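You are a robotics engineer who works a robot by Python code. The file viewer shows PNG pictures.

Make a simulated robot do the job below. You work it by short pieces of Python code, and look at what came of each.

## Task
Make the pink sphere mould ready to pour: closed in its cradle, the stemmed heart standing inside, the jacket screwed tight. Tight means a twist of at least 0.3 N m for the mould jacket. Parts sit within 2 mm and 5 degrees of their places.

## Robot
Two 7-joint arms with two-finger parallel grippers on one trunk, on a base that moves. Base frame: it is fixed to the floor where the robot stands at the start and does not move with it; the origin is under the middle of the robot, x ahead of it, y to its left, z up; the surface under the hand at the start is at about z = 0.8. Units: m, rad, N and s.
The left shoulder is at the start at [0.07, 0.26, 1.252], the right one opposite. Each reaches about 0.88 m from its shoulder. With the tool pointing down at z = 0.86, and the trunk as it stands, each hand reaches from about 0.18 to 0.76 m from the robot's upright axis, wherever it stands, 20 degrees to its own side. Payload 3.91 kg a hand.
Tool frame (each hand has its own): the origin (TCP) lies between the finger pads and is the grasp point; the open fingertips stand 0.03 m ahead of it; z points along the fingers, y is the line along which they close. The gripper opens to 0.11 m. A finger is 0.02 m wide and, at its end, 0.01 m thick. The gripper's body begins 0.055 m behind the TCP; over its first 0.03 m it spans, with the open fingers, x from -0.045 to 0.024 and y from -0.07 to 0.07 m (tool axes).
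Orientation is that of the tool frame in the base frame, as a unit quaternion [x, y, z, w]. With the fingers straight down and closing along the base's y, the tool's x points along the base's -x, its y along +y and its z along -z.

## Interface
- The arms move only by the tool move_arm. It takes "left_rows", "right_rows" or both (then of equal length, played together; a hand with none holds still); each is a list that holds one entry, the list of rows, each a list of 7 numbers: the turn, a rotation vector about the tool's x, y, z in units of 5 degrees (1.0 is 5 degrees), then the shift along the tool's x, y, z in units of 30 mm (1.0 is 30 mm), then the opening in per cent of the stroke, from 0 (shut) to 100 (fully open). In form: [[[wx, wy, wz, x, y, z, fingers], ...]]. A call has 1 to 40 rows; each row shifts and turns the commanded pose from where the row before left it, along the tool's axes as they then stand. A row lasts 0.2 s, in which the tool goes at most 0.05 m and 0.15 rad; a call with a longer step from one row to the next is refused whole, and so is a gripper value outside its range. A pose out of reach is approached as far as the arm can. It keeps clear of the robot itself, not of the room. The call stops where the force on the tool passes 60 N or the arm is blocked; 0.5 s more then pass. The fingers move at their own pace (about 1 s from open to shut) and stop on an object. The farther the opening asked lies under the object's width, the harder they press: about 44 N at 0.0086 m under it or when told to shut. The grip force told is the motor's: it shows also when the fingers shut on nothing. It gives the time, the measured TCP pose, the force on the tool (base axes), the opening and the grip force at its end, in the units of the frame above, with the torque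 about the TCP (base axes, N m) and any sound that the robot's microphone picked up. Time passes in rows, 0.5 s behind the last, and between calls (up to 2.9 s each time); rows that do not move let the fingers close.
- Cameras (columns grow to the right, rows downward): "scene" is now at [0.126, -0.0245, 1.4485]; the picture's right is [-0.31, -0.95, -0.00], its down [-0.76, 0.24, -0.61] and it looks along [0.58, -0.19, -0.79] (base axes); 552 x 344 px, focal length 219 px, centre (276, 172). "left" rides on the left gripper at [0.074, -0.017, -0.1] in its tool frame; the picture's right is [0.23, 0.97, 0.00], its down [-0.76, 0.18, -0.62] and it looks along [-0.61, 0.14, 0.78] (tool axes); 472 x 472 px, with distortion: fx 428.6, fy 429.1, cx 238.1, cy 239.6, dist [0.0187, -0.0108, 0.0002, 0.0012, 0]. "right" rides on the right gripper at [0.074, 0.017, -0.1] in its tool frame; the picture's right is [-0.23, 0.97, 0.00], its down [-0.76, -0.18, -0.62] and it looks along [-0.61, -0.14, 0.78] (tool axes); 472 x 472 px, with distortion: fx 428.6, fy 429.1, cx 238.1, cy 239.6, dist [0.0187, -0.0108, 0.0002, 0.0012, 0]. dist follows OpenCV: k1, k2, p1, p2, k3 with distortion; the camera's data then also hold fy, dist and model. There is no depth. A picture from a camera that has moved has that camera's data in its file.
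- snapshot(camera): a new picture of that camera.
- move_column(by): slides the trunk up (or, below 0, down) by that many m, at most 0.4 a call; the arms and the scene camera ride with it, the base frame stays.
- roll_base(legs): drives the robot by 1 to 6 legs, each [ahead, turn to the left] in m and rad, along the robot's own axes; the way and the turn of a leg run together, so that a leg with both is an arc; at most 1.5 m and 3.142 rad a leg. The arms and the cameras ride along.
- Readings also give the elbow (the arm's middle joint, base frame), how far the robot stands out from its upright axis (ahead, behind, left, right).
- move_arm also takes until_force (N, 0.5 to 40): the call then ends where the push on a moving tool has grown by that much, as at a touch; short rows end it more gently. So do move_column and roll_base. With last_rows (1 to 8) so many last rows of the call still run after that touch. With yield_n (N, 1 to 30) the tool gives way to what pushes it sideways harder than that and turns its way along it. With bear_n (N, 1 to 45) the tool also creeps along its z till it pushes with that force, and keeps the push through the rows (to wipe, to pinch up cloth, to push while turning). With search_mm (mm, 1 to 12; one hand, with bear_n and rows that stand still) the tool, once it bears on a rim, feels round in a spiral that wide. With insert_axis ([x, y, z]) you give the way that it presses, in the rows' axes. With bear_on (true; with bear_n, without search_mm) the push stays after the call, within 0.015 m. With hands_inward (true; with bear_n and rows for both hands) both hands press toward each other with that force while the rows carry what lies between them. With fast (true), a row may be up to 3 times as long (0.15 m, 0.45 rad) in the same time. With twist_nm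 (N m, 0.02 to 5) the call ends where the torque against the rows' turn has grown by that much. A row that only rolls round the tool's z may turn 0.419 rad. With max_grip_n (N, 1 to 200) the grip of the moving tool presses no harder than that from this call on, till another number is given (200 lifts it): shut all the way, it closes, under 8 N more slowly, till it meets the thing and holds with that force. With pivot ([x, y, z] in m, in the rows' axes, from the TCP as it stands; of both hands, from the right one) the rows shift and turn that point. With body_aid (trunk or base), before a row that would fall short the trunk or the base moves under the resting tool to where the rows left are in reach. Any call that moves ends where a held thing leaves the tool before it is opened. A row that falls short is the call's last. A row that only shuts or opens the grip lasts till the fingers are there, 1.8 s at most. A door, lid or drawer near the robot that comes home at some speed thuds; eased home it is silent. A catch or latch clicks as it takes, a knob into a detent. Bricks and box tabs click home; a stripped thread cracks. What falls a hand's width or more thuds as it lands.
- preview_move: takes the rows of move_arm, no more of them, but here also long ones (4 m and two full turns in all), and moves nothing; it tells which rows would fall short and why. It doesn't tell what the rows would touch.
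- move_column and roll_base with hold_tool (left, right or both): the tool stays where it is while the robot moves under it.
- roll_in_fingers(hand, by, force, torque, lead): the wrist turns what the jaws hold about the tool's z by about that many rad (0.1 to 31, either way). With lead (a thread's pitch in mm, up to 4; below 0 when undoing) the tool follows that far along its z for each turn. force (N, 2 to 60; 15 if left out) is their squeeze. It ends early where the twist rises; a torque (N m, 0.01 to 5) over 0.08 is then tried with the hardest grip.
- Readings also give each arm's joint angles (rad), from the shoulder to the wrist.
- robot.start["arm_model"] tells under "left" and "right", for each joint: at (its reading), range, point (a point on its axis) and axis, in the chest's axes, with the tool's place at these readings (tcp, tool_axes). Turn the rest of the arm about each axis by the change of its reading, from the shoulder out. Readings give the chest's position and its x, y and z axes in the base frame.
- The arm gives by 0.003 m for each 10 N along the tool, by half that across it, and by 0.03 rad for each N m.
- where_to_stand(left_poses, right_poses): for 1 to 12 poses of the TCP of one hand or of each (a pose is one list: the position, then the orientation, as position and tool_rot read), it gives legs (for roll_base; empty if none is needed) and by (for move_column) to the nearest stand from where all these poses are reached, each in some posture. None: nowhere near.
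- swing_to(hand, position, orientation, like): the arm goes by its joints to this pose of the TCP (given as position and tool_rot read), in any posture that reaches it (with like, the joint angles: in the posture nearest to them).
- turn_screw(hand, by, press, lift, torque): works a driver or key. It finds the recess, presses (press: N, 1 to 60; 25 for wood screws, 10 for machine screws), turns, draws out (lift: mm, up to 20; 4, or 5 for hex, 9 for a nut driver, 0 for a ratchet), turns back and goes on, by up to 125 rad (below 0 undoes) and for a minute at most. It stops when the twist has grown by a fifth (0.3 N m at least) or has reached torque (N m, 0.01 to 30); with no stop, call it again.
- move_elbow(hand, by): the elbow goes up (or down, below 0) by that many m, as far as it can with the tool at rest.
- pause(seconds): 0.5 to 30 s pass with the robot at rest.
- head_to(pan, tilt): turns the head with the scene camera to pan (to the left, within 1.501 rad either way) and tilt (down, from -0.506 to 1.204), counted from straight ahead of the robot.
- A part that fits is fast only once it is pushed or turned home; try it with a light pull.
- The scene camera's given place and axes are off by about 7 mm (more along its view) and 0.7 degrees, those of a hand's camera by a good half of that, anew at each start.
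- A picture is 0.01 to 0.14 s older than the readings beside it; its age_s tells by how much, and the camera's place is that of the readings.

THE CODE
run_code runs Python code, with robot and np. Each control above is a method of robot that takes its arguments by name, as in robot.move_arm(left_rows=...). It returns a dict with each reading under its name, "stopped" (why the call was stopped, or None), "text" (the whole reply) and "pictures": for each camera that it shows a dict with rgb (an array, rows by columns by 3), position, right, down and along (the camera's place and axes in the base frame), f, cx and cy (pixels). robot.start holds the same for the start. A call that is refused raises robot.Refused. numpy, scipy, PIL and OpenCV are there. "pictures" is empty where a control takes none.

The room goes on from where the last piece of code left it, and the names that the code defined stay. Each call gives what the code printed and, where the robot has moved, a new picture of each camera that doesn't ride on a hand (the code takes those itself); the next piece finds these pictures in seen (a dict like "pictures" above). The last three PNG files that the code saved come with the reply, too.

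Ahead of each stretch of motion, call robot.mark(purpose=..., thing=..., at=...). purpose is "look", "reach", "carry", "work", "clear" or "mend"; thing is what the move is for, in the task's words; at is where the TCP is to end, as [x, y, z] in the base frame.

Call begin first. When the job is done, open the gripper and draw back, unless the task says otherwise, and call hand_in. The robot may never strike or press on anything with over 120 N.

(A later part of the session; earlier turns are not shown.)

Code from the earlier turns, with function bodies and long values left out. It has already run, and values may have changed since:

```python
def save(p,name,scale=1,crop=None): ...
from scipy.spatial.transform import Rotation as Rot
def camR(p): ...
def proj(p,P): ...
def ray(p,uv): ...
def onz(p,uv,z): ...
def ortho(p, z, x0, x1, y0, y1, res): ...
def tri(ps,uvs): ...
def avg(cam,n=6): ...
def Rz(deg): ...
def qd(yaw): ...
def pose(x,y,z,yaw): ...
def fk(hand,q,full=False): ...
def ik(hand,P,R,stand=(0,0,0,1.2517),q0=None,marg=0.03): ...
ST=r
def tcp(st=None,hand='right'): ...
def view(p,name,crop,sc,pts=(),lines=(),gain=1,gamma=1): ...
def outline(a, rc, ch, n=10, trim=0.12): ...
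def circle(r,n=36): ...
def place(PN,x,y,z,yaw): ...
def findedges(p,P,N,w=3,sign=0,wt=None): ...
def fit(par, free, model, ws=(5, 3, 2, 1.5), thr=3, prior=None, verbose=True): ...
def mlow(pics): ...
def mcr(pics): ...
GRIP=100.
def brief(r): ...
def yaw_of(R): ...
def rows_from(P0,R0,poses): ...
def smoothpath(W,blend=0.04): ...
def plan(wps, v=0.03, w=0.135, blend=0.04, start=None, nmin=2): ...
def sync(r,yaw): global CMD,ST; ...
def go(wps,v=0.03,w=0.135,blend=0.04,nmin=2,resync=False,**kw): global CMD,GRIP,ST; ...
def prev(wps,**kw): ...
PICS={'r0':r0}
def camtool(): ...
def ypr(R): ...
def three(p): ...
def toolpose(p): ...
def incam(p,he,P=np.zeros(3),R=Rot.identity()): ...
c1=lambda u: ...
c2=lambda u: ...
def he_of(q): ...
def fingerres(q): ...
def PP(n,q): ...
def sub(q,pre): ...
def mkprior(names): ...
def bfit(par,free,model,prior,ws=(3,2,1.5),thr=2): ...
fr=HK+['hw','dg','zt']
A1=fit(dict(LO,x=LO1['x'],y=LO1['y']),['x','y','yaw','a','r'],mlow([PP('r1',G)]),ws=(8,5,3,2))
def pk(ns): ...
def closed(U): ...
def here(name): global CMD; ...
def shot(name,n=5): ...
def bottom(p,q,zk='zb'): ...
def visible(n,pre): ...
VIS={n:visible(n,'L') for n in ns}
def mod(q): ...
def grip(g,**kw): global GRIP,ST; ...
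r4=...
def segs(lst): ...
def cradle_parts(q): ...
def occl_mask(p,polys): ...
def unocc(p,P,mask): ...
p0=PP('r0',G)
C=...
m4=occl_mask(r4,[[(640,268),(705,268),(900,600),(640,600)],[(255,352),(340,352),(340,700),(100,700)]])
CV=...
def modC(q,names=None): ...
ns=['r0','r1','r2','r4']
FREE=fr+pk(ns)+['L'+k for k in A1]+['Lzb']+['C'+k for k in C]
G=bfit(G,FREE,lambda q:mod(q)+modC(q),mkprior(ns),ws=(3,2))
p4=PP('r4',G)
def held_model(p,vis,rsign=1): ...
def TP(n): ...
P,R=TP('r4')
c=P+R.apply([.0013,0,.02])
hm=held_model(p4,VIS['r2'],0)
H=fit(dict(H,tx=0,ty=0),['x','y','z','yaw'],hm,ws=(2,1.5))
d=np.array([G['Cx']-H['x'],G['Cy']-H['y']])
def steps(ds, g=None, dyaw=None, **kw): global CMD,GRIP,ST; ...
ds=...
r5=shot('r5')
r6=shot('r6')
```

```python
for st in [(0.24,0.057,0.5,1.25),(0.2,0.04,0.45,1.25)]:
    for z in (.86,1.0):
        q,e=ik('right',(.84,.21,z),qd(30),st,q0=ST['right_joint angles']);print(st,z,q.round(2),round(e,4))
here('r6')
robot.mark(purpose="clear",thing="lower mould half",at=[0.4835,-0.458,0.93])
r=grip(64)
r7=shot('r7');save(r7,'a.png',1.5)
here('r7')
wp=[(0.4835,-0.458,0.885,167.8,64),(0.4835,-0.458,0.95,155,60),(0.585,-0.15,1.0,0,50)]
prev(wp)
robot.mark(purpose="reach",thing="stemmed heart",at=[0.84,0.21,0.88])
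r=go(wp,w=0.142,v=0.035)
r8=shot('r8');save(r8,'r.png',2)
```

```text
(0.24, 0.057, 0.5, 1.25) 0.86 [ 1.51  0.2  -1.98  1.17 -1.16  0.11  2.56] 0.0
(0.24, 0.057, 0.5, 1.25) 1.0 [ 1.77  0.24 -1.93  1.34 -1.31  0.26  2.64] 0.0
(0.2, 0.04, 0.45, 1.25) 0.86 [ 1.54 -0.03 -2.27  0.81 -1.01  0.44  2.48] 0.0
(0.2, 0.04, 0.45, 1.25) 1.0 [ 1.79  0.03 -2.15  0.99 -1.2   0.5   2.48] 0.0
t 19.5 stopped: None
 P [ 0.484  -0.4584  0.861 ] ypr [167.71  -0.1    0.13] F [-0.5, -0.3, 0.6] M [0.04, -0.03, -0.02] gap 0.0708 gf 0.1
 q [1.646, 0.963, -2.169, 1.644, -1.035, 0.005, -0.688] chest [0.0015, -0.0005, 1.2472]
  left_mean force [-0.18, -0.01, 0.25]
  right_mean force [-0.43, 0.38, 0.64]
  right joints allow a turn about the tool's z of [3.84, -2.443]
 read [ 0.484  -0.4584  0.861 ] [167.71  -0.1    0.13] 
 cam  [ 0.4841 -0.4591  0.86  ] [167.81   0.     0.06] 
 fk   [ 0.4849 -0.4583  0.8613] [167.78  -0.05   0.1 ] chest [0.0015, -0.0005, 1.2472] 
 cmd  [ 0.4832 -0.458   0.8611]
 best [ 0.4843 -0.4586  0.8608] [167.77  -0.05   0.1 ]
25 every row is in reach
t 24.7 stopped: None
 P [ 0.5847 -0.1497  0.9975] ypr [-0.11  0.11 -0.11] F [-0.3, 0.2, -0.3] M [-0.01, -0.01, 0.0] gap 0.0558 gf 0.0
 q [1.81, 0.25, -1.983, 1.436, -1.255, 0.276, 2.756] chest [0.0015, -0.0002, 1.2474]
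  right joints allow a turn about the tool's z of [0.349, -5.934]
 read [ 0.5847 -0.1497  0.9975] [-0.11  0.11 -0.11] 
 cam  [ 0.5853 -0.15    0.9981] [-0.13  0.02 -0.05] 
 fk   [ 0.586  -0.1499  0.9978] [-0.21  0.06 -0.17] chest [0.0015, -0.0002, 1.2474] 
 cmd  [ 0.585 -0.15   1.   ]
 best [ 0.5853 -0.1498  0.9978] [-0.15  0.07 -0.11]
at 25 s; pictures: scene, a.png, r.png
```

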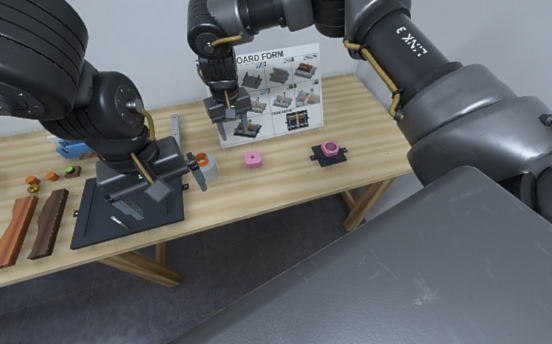

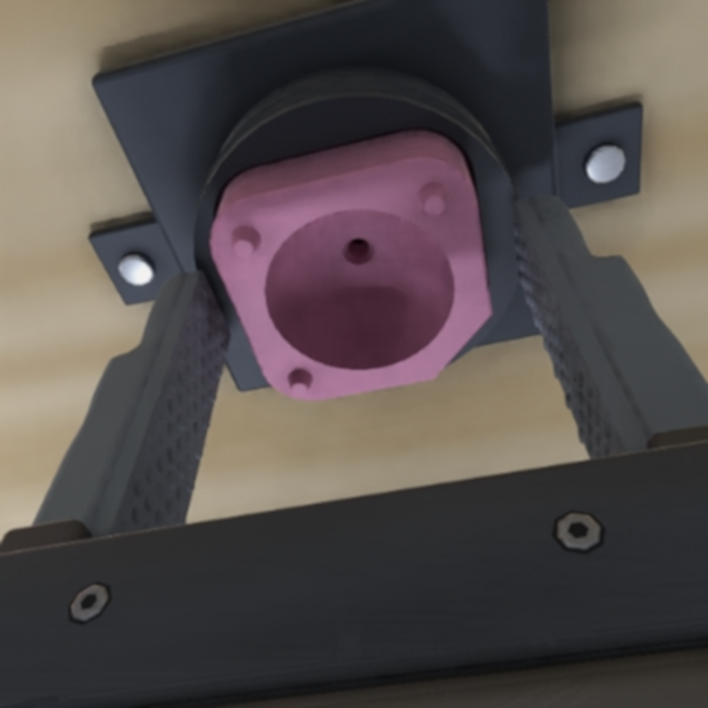

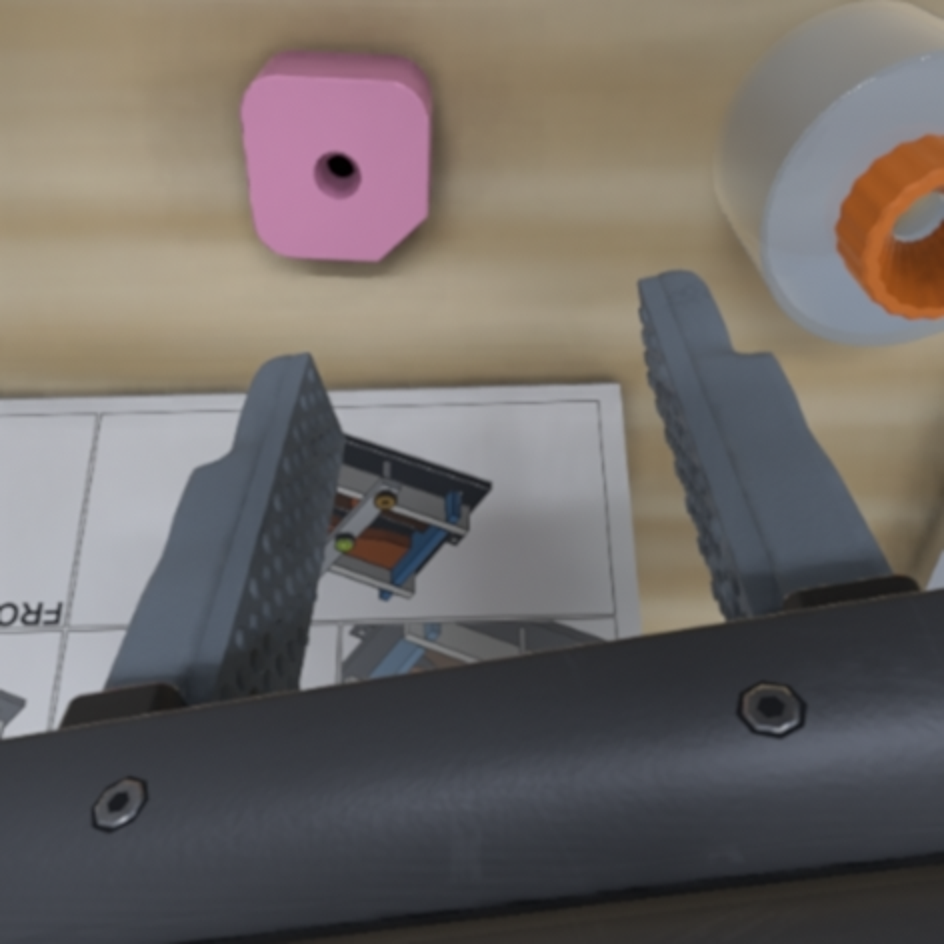

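```python
p7=PP('r7',G);p8=PP('r8',G)
Ls=fit(dict(sub(G,'L'),x=.485,y=-.4585,z=.842,yaw=167.8),['x','y','z','yaw'],lambda q:mlow([p7])(q)[:1],ws=(6,3,2))
UP=fit(dict(sub(G,'L'),x=.5875,y=-.197,z=.83,yaw=-15.8,r=.0066),['x','y','z','yaw','r'],mlow([p8]),ws=(8,5,3,2))
robot.mark(purpose="reach",thing="stemmed heart",at=[0.84,0.21,0.88])
r=robot.roll_base(legs=[[0.25,0.5]]);sync(r,28.6);brief(r);print(r['robot x, y, heading'],r['left_position'])
r9=shot('r9');save(r9,'r.png',2)
```

```text
{'x': (0.4852, 0.0), 'y': (-0.4585, 0.0), 'z': (0.8412, 0.0001), 'yaw': (167.8325, 0.1139)} n 60 med 0.179
{'x': (0.5892, 0.0001), 'y': (-0.1953, 0.0001), 'z': (0.8308, 0.0003), 'yaw': (-16.6045, 0.2544), 'r': (0.0072, 0.0)} n 97 med 0.213
t 27.2 stopped: None
 P [0.8221 0.2121 0.9981] ypr [28.96  0.14 -0.08] F [-0.6, 0.3, -0.5] M [0.0, -0.01, -0.02] gap 0.0558 gf 0.0
 q [1.808, 0.25, -1.983, 1.436, -1.255, 0.276, 2.752] chest [0.2376, 0.0594, 1.2481]
[0.237, 0.0641, 0.503] [0.5519, 0.2872, 1.0945]
 read [0.8221 0.2121 0.9981] [28.96  0.14 -0.08] 
 cam  [0.8224 0.2115 0.998 ] [29.01  0.04 -0.13] 
 fk   [0.8213 0.211  0.998 ] [28.94  0.11 -0.14] chest [0.2376, 0.0594, 1.2481] 
 cmd  [0.8221 0.2121 0.9981]
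 best [0.8219 0.2115 0.998 ] [28.97  0.1  -0.12]
at 27 s; pictures: scene, r.png
```

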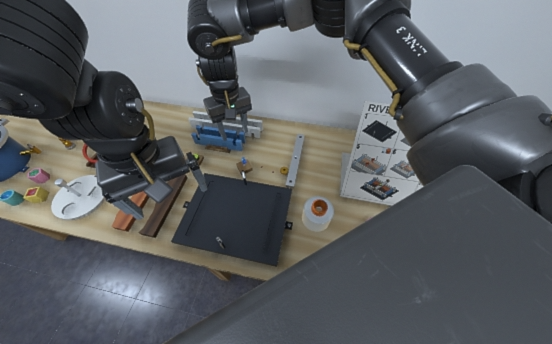

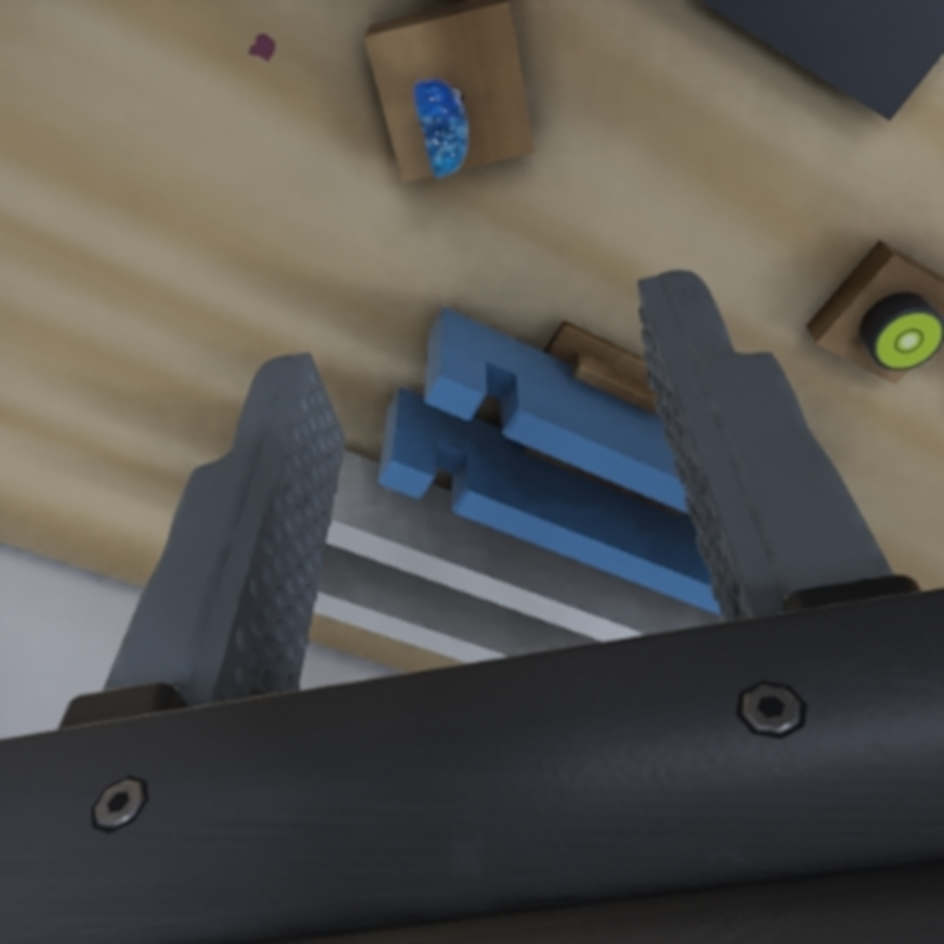

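```python
s3=avg('scene');l3=avg('left');p9=PP('r9',G)
view(p9,'a.png',(170,0,280,110),9);view(s3,'b.png',(215,140,275,195),16);save(l3,'c.png',2)
for z in (.81,.815,.82):
    c=onz(p9,np.array([(366,37),(512,2),(534,152),(404,183)])/2-.5,z);print(z,c.mean(0),np.linalg.norm(c-np.roll(c,1,0),axis=1),[np.degrees(np.arctan2(*(c[i]-c[i-1])[[1,0]])).round(1) for i in range(4)])
print(onz(p9,np.array([(432,82),(447,176)])/2-.5,.84))
```

```text
0.81 [0.8213 0.2037 0.81  ] [0.0452 0.0451 0.0443 0.0445] [np.float64(-152.7), np.float64(117.5), np.float64(26.5), np.float64(-61.3)]
0.815 [0.82   0.2034 0.815 ] [0.0444 0.0443 0.0435 0.0437] [np.float64(-152.7), np.float64(117.5), np.float64(26.5), np.float64(-61.3)]
0.82 [0.8187 0.2031 0.82  ] [0.0437 0.0435 0.0428 0.0429] [np.float64(-152.7), np.float64(117.5), np.float64(26.5), np.float64(-61.3)]
[[0.8112 0.1951 0.84  ]
 [0.8355 0.2057 0.84  ]]
at 27 s; pictures: a.png, b.png, c.png
```

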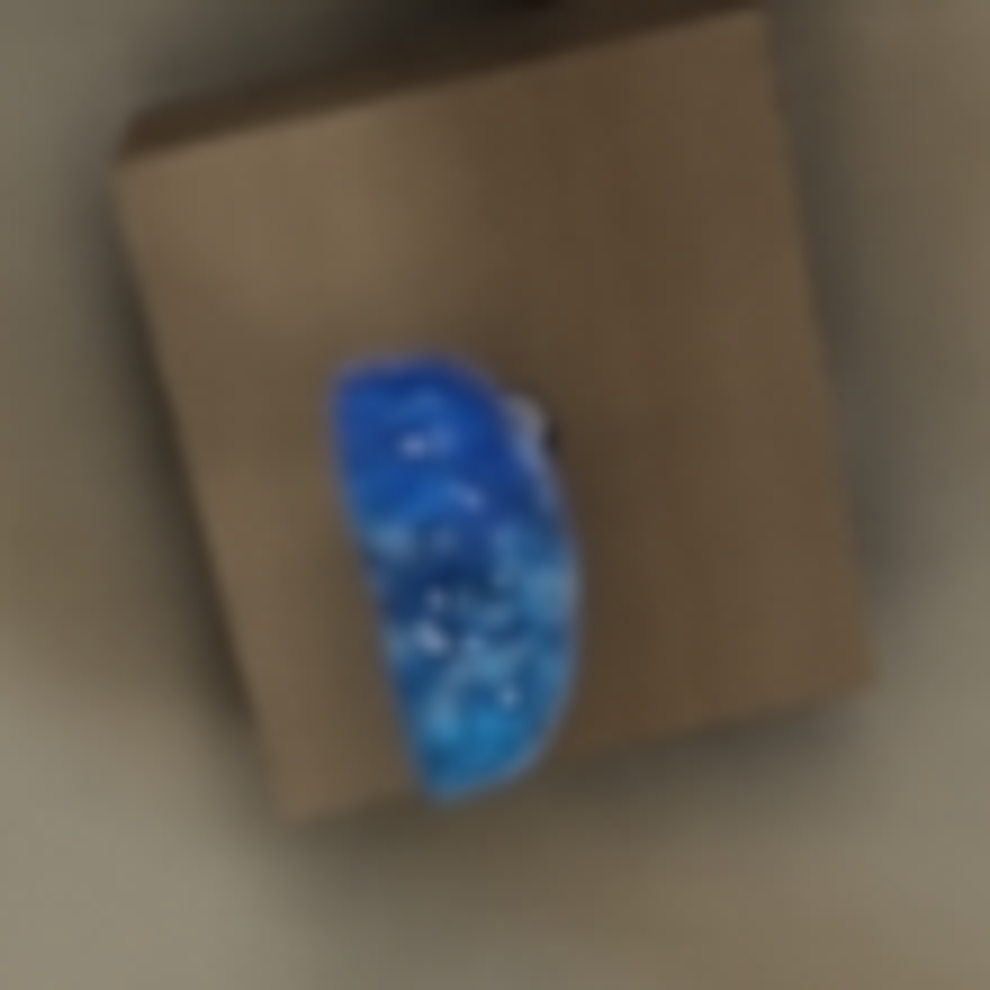

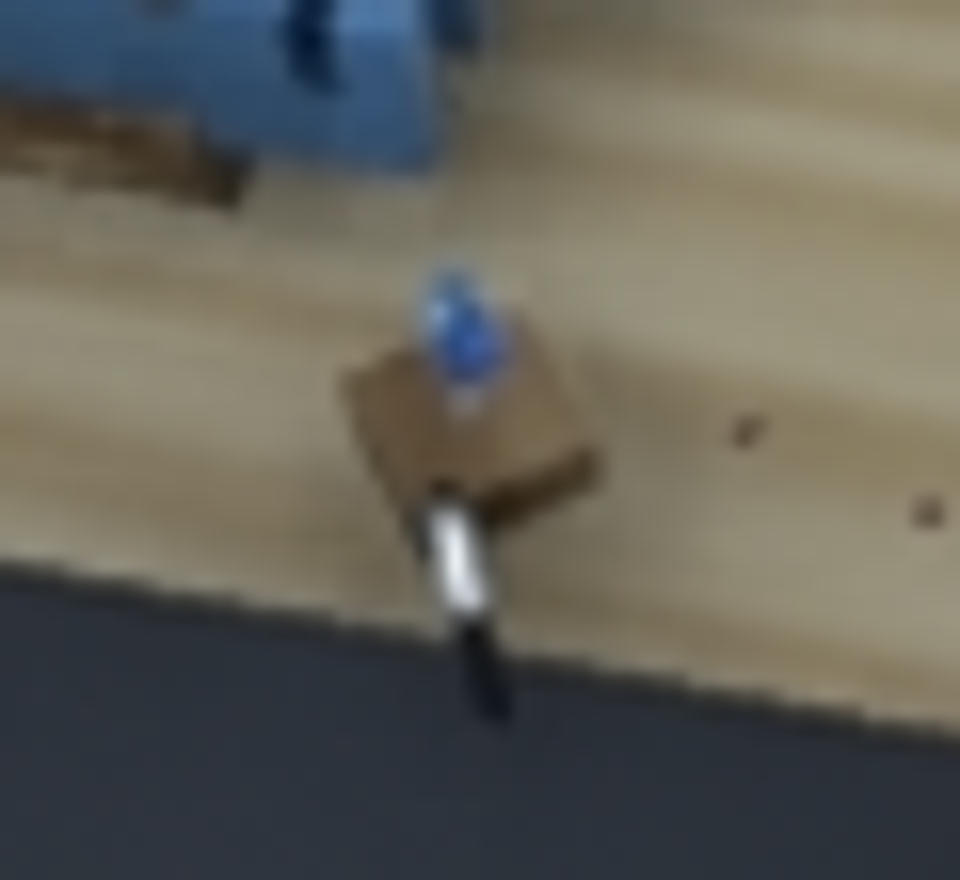

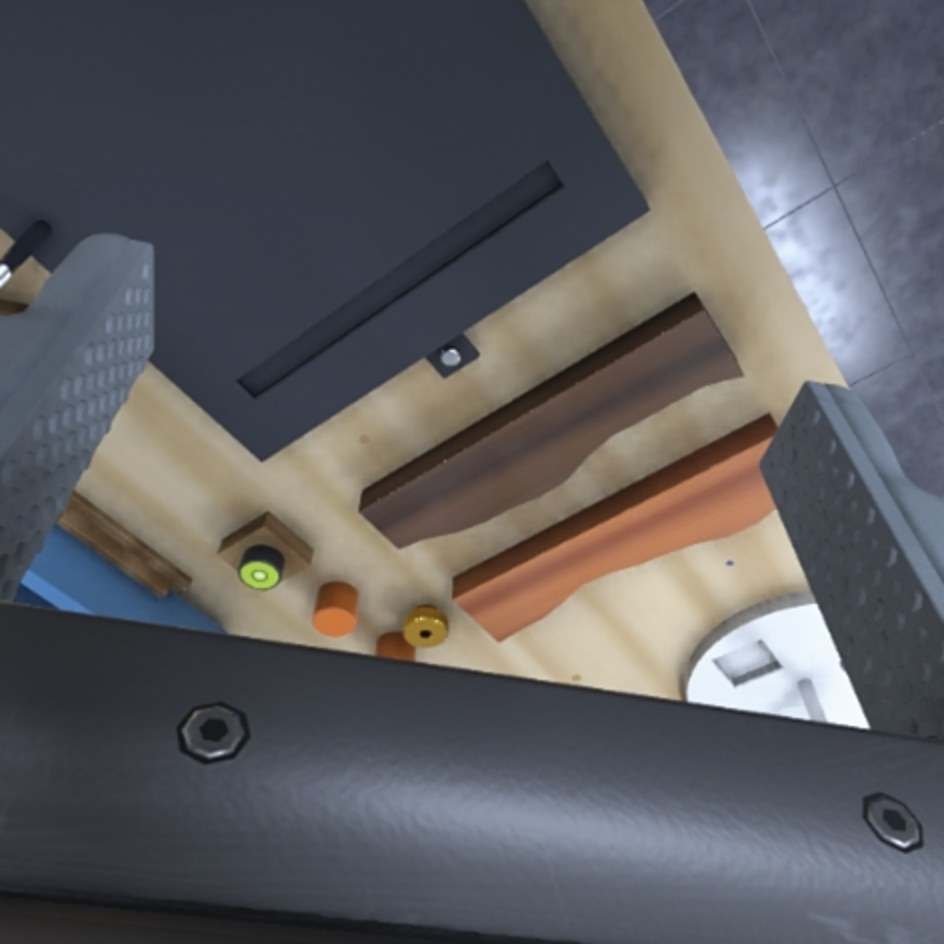

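```python
print('stud',onz(l3,[(42/2,230/2)],.809))
here('r9')
r=go([(0.82,0.203,0.905,27.3,30)],v=0.025)
r10=shot('r10');p10=PP('r10',G);save(r10,'r.png',2);view(p10,'a.png',(170,40,310,200),7)
```

```text
stud [[0.7491 0.1919 0.809 ]]
t 28.9 stopped: None
 P [0.8208 0.2039 0.9041] ypr [27.41 -0.11 -0.03] F [-0.1, 0.1, 0.2] M [0.0, -0.05, 0.01] gap 0.0327 gf 0.0
 q [1.634, 0.253, -2.032, 1.395, -1.14, 0.133, 2.756] chest [0.2387, 0.0607, 1.252]
  right joints allow a turn about the tool's z of [0.349, -5.934]
 read [0.8208 0.2039 0.9041] [27.41 -0.11 -0.03] 
 cam  [0.8199 0.2028 0.9037] [27.36 -0.31  0.05] 
 fk   [0.8206 0.2035 0.9036] [27.34 -0.19 -0.01] chest [0.2387, 0.0607, 1.252] 
 cmd  [0.82  0.203 0.905]
 best [0.8204 0.2034 0.9038] [27.37 -0.2   0.  ]
at 29 s; pictures: scene, r.png, a.png
```

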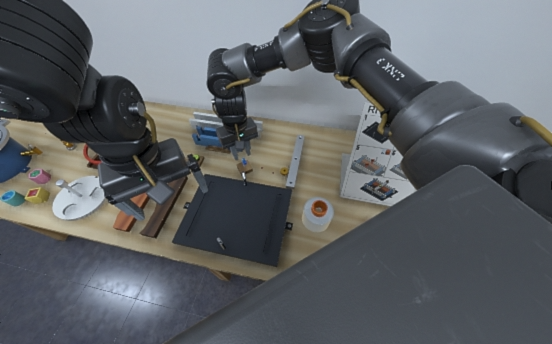

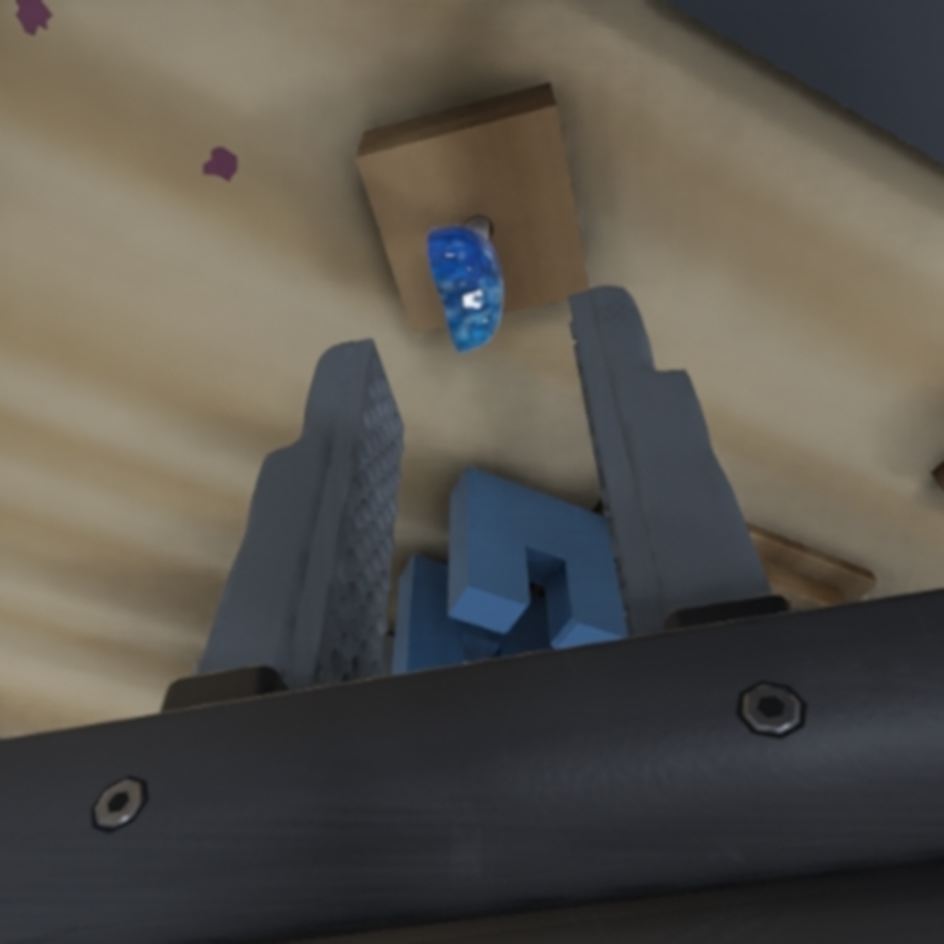

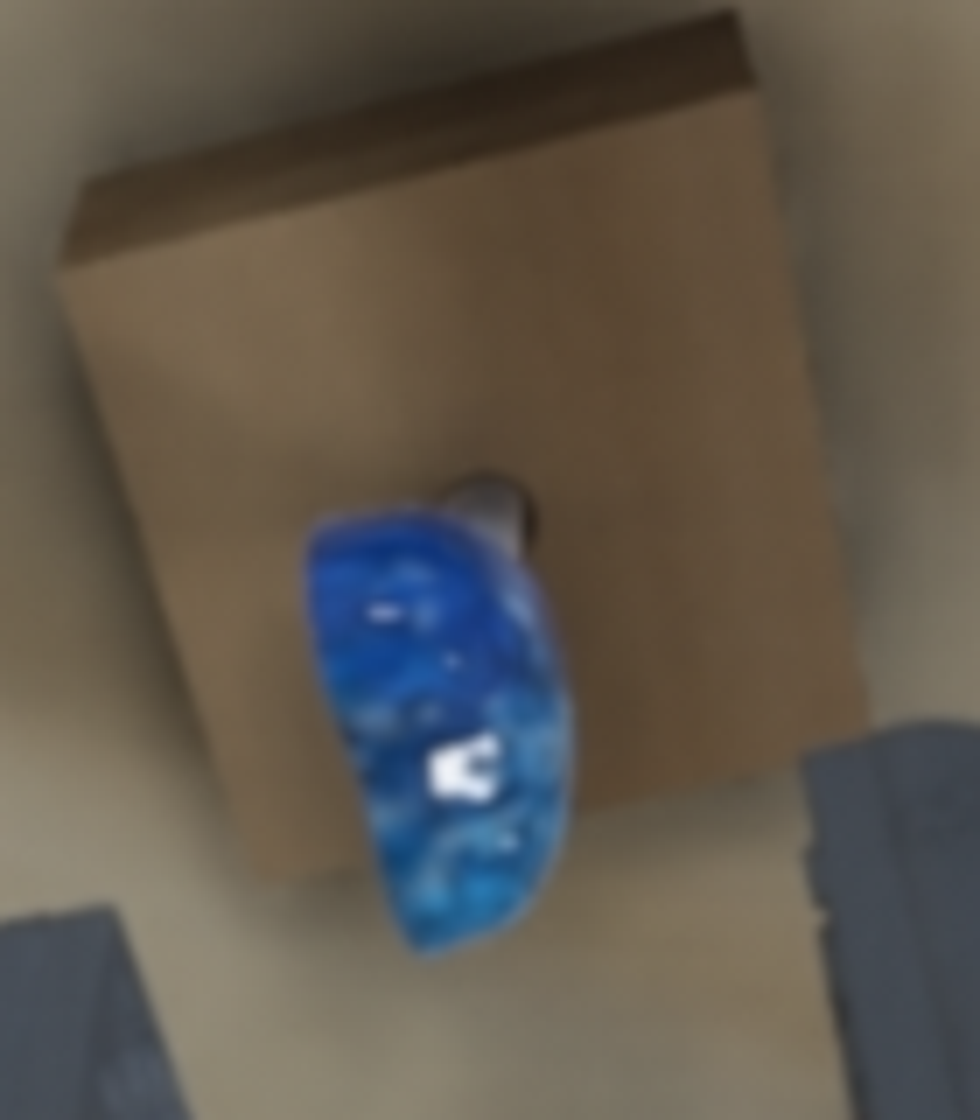

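```python
a9=lambda u:(170+u[0]/9-.5,u[1]/9-.5);a10=lambda u:(170+u[0]/7-.5,40+u[1]/7-.5)
for nm,u,v in [('blk near-left',(113,163),(57,273)),('blk near-right',(767,8),(760,88)),('blk far-left',(288,822),(262,886)),('blk far-right',(878,688),(874,733)),
               ('blk bottom nl',(133,112),(85,182)),('heart far tip',(435,803),(420,955)),('heart near',(335,372),(312,528)),('light patch',(392,540),(375,718)),('spot',(440,538),(428,712)),('patch2',(440,720),(425,885)),('spark',(508,695),(510,840))]:
    P_,e=tri([p9,p10],[a9(u),a10(v)]);print(nm,P_,np.round(e,4))
for z in (.81,.812,.814,.816):
    c=onz(p10,[a10(u) for u in [(57,273),(760,88),(874,733),(262,886)]],z);print(z,c.mean(0),np.linalg.norm(c-np.roll(c,1,0),axis=1),onz(p10,[a10((488,520)),a10((538,520)),a10((488,472))],z))
print(tri([p10,s3],[a10((470,770)),(215+455/16-.5,140+310/16-.5)]),tri([p10,s3],[a10((488,520)),(215+467/16-.5,140+410/16-.5)]))
```

```text
blk near-left [0.8093 0.1739 0.8203] [0.0001 0.0001]
blk near-right [0.7899 0.2125 0.8171] [0. 0.]
blk far-left [0.8497 0.1943 0.8157] [0.0002 0.0002]
blk far-right [0.8301 0.2336 0.8118] [0.0002 0.0002]
blk bottom nl [0.8105 0.1737 0.7994] [0.0003 0.0003]
heart far tip [0.8347 0.2026 0.8466] [0.0001 0.0001]
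heart near [0.812  0.1907 0.8425] [0.0003 0.0003]
light patch [0.8183 0.1961 0.8508] [0.0002 0.0002]
spot [0.8176 0.1989 0.8501] [0.0002 0.0002]
patch2 [0.8286 0.2015 0.8491] [0.0001 0.0001]
spark [0.8274 0.206  0.8442] [0.0005 0.0005]
0.81 [0.8221 0.2041 0.81  ] [0.0453 0.0453 0.0443 0.0452] [[0.8222 0.2041 0.81  ]
 [0.8214 0.2074 0.81  ]
 [0.819  0.2033 0.81  ]]
0.812 [0.8213 0.2039 0.812 ] [0.0448 0.0449 0.0438 0.0447] [[0.8214 0.2039 0.812 ]
 [0.8206 0.2071 0.812 ]
 [0.8182 0.2031 0.812 ]]
0.814 [0.8205 0.2037 0.814 ] [0.0443 0.0444 0.0433 0.0443] [[0.8206 0.2037 0.814 ]
 [0.8198 0.2069 0.814 ]
 [0.8174 0.2029 0.814 ]]
0.816 [0.8197 0.2034 0.816 ] [0.0439 0.0439 0.0429 0.0438] [[0.8197 0.2035 0.816 ]
 [0.819  0.2066 0.816 ]
 [0.8167 0.2027 0.816 ]]
(array([0.7943, 0.1939, 0.9035]), [np.float64(0.0014885276061124256), np.float64(0.0014885276061124722)]) (array([0.8019, 0.1972, 0.8611]), [np.float64(0.001286803329026256), np.float64(0.0012868033290262021)])
at 29 s; pictures: none, as the robot has not moved
```

```python
here('r10')
robot.mark(purpose="reach",thing="stemmed heart",at=[0.82,0.203,0.864])
r=go([(0.8199,0.2030,0.8640,27.4,25)],v=0.015)
r11=shot('r11');p11=PP('r11',G);save(r11,'r.png',2);view(p11,'a.png',(160,60,320,240),6)
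```

```text
t 30.1 stopped: None
 P [0.8185 0.2034 0.8644] ypr [27.29 -0.03  0.11] F [-0.2, 0.2, 0.3] M [0.0, -0.01, 0.05] gap 0.0298 gf 0.0
 q [1.559, 0.237, -2.046, 1.335, -1.1, 0.096, 2.723] chest [0.2389, 0.0607, 1.2519]
  right joints allow a turn about the tool's z of [0.349, -5.934]
 read [0.8185 0.2034 0.8644] [27.29 -0.03  0.11] 
 cam  [0.8197 0.2036 0.8641] [27.53 -0.02  0.17] 
 fk   [0.8196 0.2034 0.8647] [27.31 -0.07  0.07] chest [0.2389, 0.0607, 1.2519] 
 cmd  [0.8199 0.203  0.864 ]
 best [0.8193 0.2035 0.8644] [27.38 -0.04  0.12]
at 30 s; pictures: scene, r.png, a.png
```

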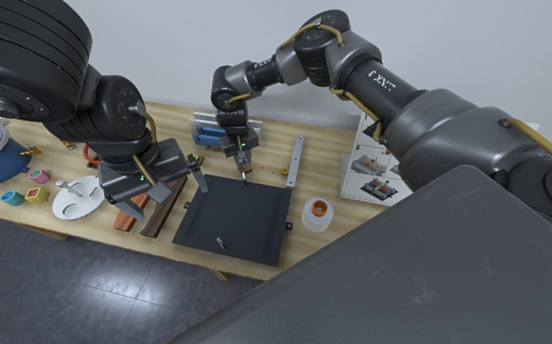

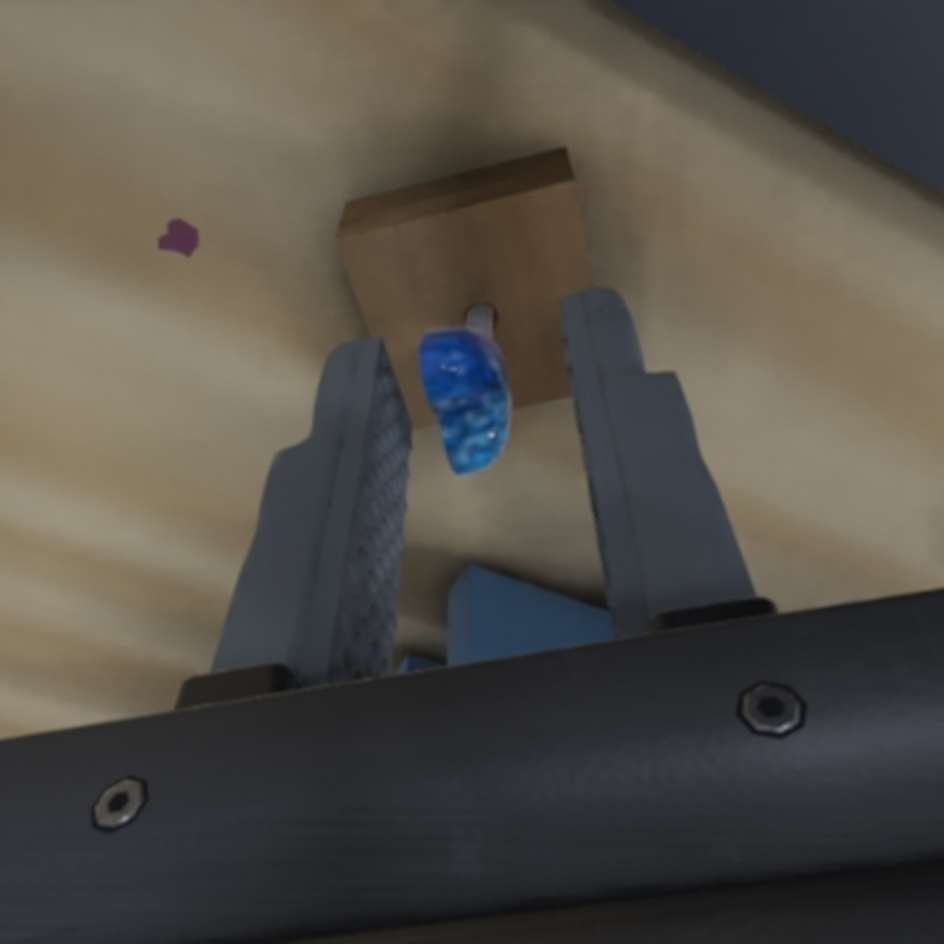

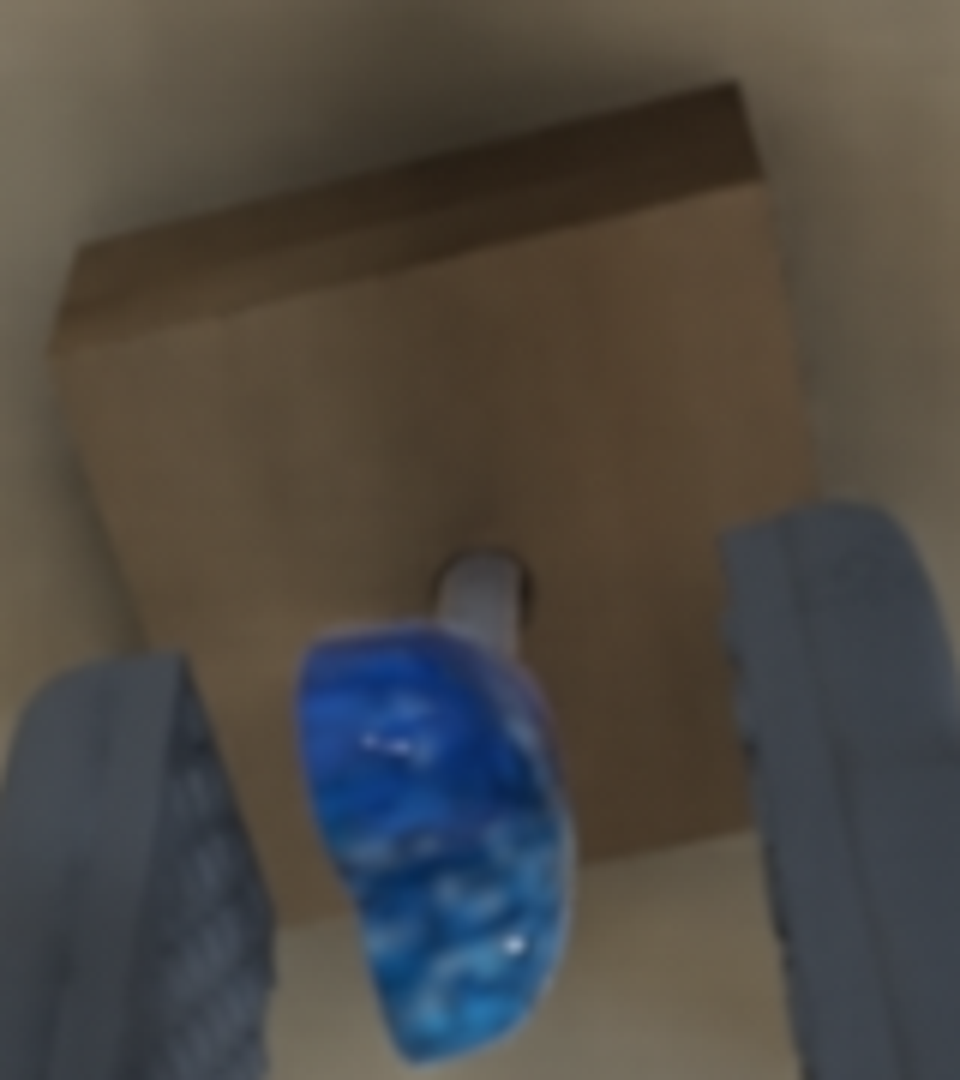

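```python
a11=lambda u:(160+u[0]/6-.5,60+u[1]/6-.5)
P,R=TP('r11')
for nm,u,v,w in [('blk near-left',(113,163),(57,273),(48,360)),('blk near-right',(767,8),(760,88),(765,180)),
               ('blk bottom nl',(133,112),(85,182),(80,245)),('heart far tip',(435,803),(420,955),(415,1066)),('heart near',(335,372),(312,528),(308,645)),('light patch',(392,540),(375,718),(362,852)),('spot',(440,538),(428,712),(425,843)),('patch2',(440,720),(425,885),(425,1005)),('spark',(508,695),(510,840),(515,945)),('near patch',(425,400),(408,572),(410,705))]:
    P_,e=tri([p9,p10,p11],[a9(u),a10(v),a11(w)]);print(nm,P_,'tool',R.inv().apply(P_-P),np.round(e,4))
h,e=tri([p10,p11],[a10((488,520)),a11((482,595))]);print('hole',h,R.inv().apply(h-P),e)
for z in (.816,): print(R.inv().apply(onz(p11,[a11((482,595)),a11((533,595)),a11((432,600)),a11((482,547)),a11((440,595)),a11((518,595))],z)-P))
for z in (.836,.84,.844): print('apex',z,R.inv().apply(onz(p11,[a11((572,825))],z)-P))
```

```text
blk near-left [0.8097 0.1741 0.8188] tool [ 0.022  -0.0218  0.0456] [0.0004 0.0002 0.0005]
blk near-right [0.7897 0.2125 0.8181] tool [0.0222 0.0215 0.0463] [0.0001 0.0001 0.0002]
blk bottom nl [0.8109 0.1739 0.7978] tool [ 0.0211 -0.0226  0.0666] [0.0006 0.0001 0.0005]
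heart far tip [0.8345 0.2027 0.8471] tool [-0.0131 -0.0077  0.0173] [0.0002 0.0001 0.0003]
heart near [0.8123 0.1911 0.8413] tool [ 0.0119 -0.0078  0.0231] [0.0007 0.0001 0.0007]
light patch [0.8184 0.1962 0.8506] tool [ 0.0042 -0.0061  0.0138] [0.0003 0.0001 0.0001]
spot [0.8177 0.1991 0.8498] tool [ 0.0034 -0.0031  0.0146] [0.0004 0.     0.0004]
patch2 [0.8286 0.2017 0.8492] tool [-0.0074 -0.0059  0.0152] [0.0003 0.0002 0.0004]
spark [0.8275 0.2064 0.8436] tool [-0.0086 -0.0012  0.0208] [0.0009 0.0001 0.0008]
near patch [0.8106 0.1965 0.8483] tool [ 0.011  -0.0023  0.0161] [0.0005 0.0001 0.0006]
hole [0.8189 0.2033 0.8182] [ 0.0005 -0.      0.0462] [np.float64(0.00010721662445998798), np.float64(0.00010721662445996202)]
[[-0.0007 -0.0002  0.0484]
 [-0.0015  0.003   0.0484]
 [-0.0003 -0.0034  0.0484]
 [ 0.0026  0.0006  0.0484]
 [-0.     -0.0028  0.0484]
 [-0.0012  0.0021  0.0484]]
apex 0.836 [[-0.0063  0.0038  0.0284]]
apex 0.84 [[-0.0037  0.0042  0.0244]]
apex 0.844 [[-0.0011  0.0046  0.0204]]
at 30 s; pictures: none, as the robot has not moved
```

```python
r=grip(0,max_grip_n=14)
r12=shot('r12');p12=PP('r12',G);view(p12,'a.png',(160,60,320,240),6)
```

```text
t 32.0 stopped: None
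 P [0.8194 0.2041 0.8652] ypr [27.18 -0.03  0.11] F [-0.2, -0.2, 0.6] M [0.03, 0.02, 0.01] gap 0.0103 gf 13.6
 q [1.559, 0.236, -2.046, 1.332, -1.101, 0.098, 2.721] chest [0.2385, 0.0605, 1.2519]
  left_mean force [0.0, 0.01, 0.0]
  right_mean force [0.01, -0.08, 0.02]
  right joints allow a turn about the tool's z of [0.349, -5.934]
 read [0.8194 0.2041 0.8652] [27.18 -0.03  0.11] 
 cam  [0.8207 0.2031 0.8646] [27.33 -0.06  0.09] 
 fk   [0.8196 0.2035 0.8649] [27.34 -0.02  0.05] chest [0.2385, 0.0605, 1.2519] 
 cmd  [0.8199 0.203  0.864 ]
 best [0.8199 0.2035 0.8649] [27.28 -0.04  0.09]
at 32 s; pictures: scene, a.png
```

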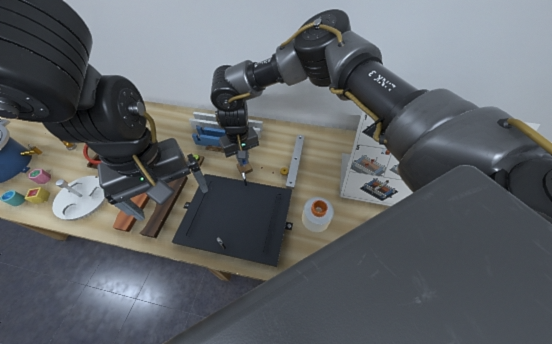

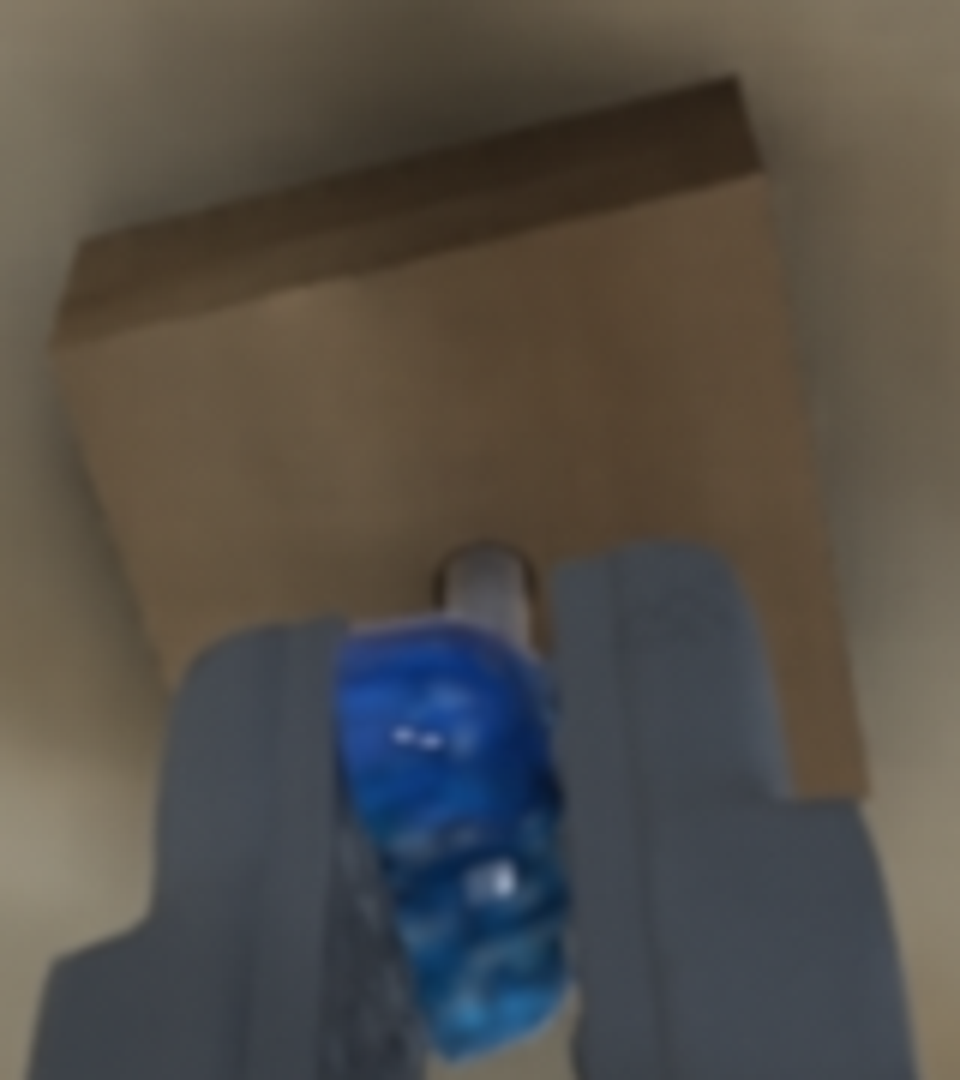

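```python
for fr_ in (0.2,0.3,0.4):
    th=0.5*fr_;st=(0.5*np.sin(th),0.5*(1-np.cos(th)),th,1.25);print(st)
    for nm,P_,y in [('cr',(.485,-.458,.865),78),('cr up',(.485,-.458,1.0),78),('upper',(.589,-.195,.85),74),('jacket',(.64,-.03,.9),0),('jacket up',(.64,-.03,1.0),0)]:
        q,e=ik('right',P_,qd(y),st,q0=ST['right_joint angles']);print('  ',nm,q.round(2),round(e,4))
here('r12');P=CMD[0]
robot.mark(purpose="carry",thing="stemmed heart",at=[0.485,-0.4585,0.867])
r=steps([(0,0,z) for z in (.003,.006,.009,.014,.022,.028,.026,.018,.008)])
r13=shot('r13');p13=PP('r13',G);view(p13,'a.png',(160,60,320,240),6)
```

```text
(np.float64(0.04991670832341408), np.float64(0.0024979173609870897), 0.1, 1.25)
   cr [ 1.66  1.25 -2.17  1.89 -1.07 -0.13  0.91] 0.0
   cr up [ 2.25  1.27 -2.39  2.04 -1.34  0.1   1.01] 0.0
   upper [ 1.55  0.53 -2.05  1.66 -1.08 -0.06  1.5 ] 0.0
   jacket [ 1.57  0.1  -1.93  1.23 -1.23  0.12  2.82] 0.0
   jacket up [ 1.73  0.13 -1.83  1.31 -1.38  0.21  2.85] 0.0
(np.float64(0.07471906623679961), np.float64(0.005614461031978879), 0.15, 1.25)
   cr [ 1.65  1.4  -2.15  1.99 -1.1  -0.18  0.9 ] 0.0
   cr up [ 2.46  1.41 -2.54  2.14 -1.44  0.06  1.03] 0.0062
   upper [ 1.57  0.62 -2.09  1.82 -1.06 -0.13  1.6 ] 0.0
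   jacket [ 1.6   0.21 -1.96  1.46 -1.19  0.08  2.98] 0.0
   jacket up [ 1.71  0.25 -1.76  1.52 -1.42  0.14  2.99] 0.0
(np.float64(0.09933466539753061), np.float64(0.009966711079379187), 0.2, 1.25)
   cr [ 1.66  1.56 -2.16  2.07 -1.12 -0.23  0.87] 0.0
   cr up [ 2.39  1.44 -2.54  2.18 -1.44  0.02  1.1 ] 0.0482
   upper [ 1.54  0.73 -2.06  1.96 -1.1  -0.21  1.66] 0.0
   jacket [ 1.64  0.3  -2.01  1.65 -1.15  0.03  3.12] 0.0
   jacket up [ 1.78  0.34 -1.86  1.74 -1.32  0.16  3.16] 0.0
t 34.2 stopped: None
 P [0.8196 0.2019 0.9996] ypr [27.18 -0.03  0.11] F [-0.1, -0.2, 0.2] M [0.0, -0.02, 0.01] gap 0.0103 gf 13.6
 q [1.803, 0.283, -1.967, 1.48, -1.26, 0.251, 2.793] chest [0.2388, 0.0605, 1.2519]
  right joints allow a turn about the tool's z of [0.175, -5.934]
 read [0.8196 0.2019 0.9996] [27.18 -0.03  0.11] 
 cam  [0.8209 0.2034 0.9997] [27.41 -0.11  0.11] 
 fk   [0.8209 0.2024 1.    ] [27.2  -0.05  0.06] chest [0.2388, 0.0605, 1.2519] 
 cmd  [0.8196 0.2019 0.9996]
 best [0.8204 0.2026 0.9998] [27.27 -0.06  0.1 ]
at 34 s; pictures: scene, a.png
```

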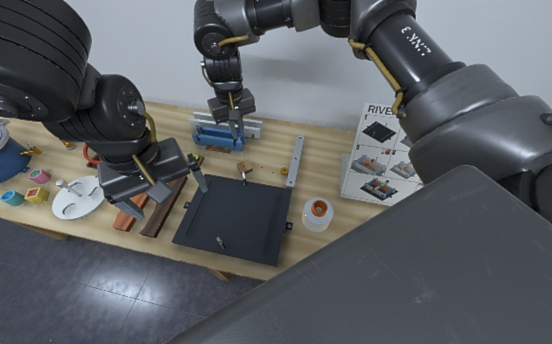

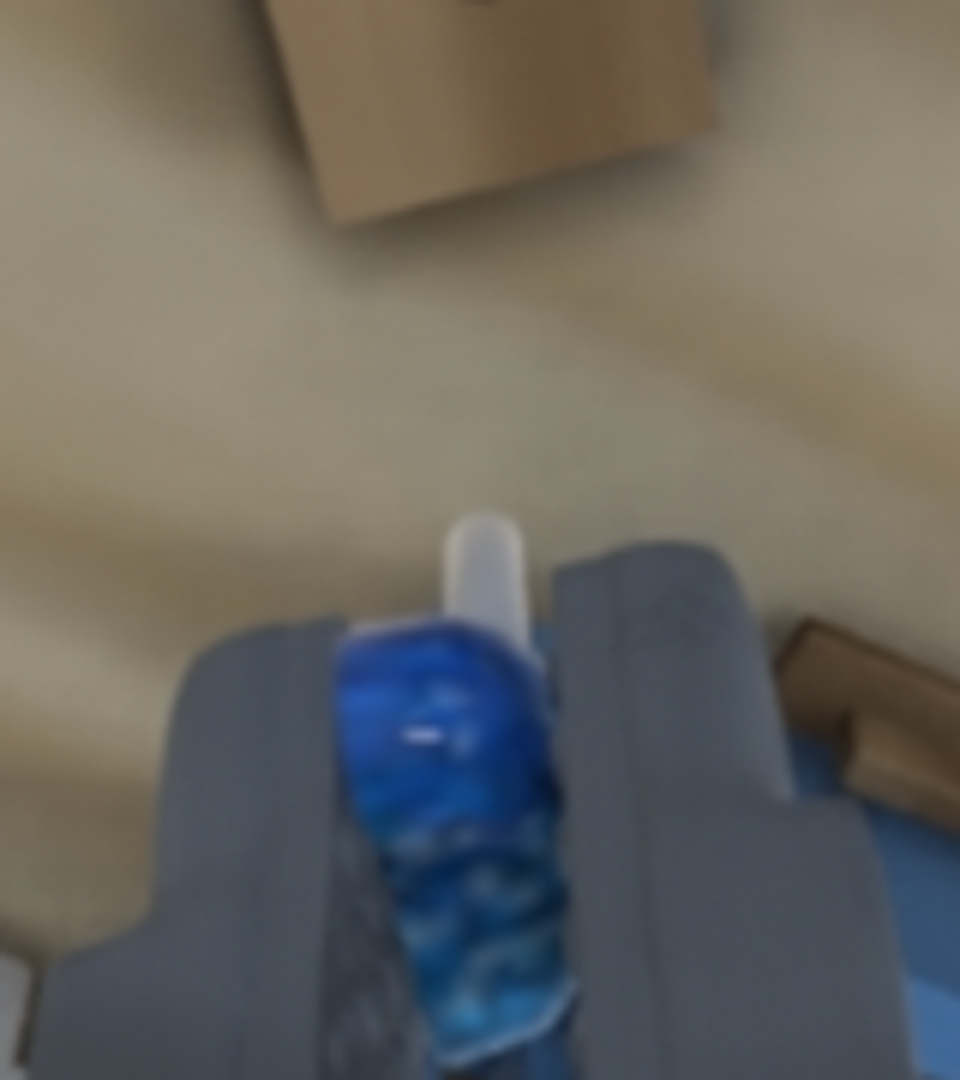

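```python
r=robot.roll_base(legs=[[-0.2,-0.4]]);sync(r,4);brief(r);print(r['robot x, y, heading'])
r14=shot('r14');save(r14,'a.png',2)
here('r14')
wp=[(0.49,-0.45,0.95,75,0),(0.4852,-0.4585,0.905,77.9,0)]
prev(wp)
r=go(wp,v=0.035)
r15=shot('r15');save(r15,'r.png',2)
```

```text
t 36.5 stopped: None
 P [ 0.6396 -0.0933  0.9999] ypr [4.47 0.46 0.02] F [-0.2, 0.5, 0.1] M [0.01, -0.02, 0.01] gap 0.0103 gf 13.8
 q [1.801, 0.278, -1.967, 1.473, -1.262, 0.257, 2.787] chest [0.0477, 0.0019, 1.2521]
[0.0459, 0.0007, 0.106]
 read [ 0.6396 -0.0933  0.9999] [4.47 0.46 0.02] 
 cam  [ 0.6394 -0.0928  0.9984] [ 4.61  0.31 -0.04] 
 fk   [ 0.6383 -0.0929  0.9989] [4.51 0.35 0.02] chest [0.0477, 0.0019, 1.2521] 
 cmd  [ 0.6396 -0.0933  0.9999]
 best [ 0.6391 -0.093   0.9991] [ 4.53  0.37 -0.  ]
17 every row is in reach
t 39.9 stopped: None
 P [ 0.4823 -0.4578  0.9037] ypr [77.82  0.    0.  ] F [0.1, 0.0, 0.1] M [0.0, 0.02, -0.01] gap 0.0103 gf 14.0
 q [1.813, 1.281, -2.204, 1.951, -1.169, -0.084, 0.949] chest [0.046, 0.0018, 1.2499]
  right joints allow a turn about the tool's z of [1.92, -3.84]
 read [ 0.4823 -0.4578  0.9037] [77.82  0.    0.  ] 
 cam  [ 0.4831 -0.4582  0.9052] [77.89 -0.18 -0.21] 
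 fk   [ 0.483  -0.4581  0.9044] [77.81 -0.05 -0.28] chest [0.046, 0.0018, 1.2499] 
 cmd  [ 0.4852 -0.4585  0.905 ]
 best [ 0.4828 -0.458   0.9044] [77.84 -0.08 -0.16]
at 40 s; pictures: scene, a.png, r.png
```

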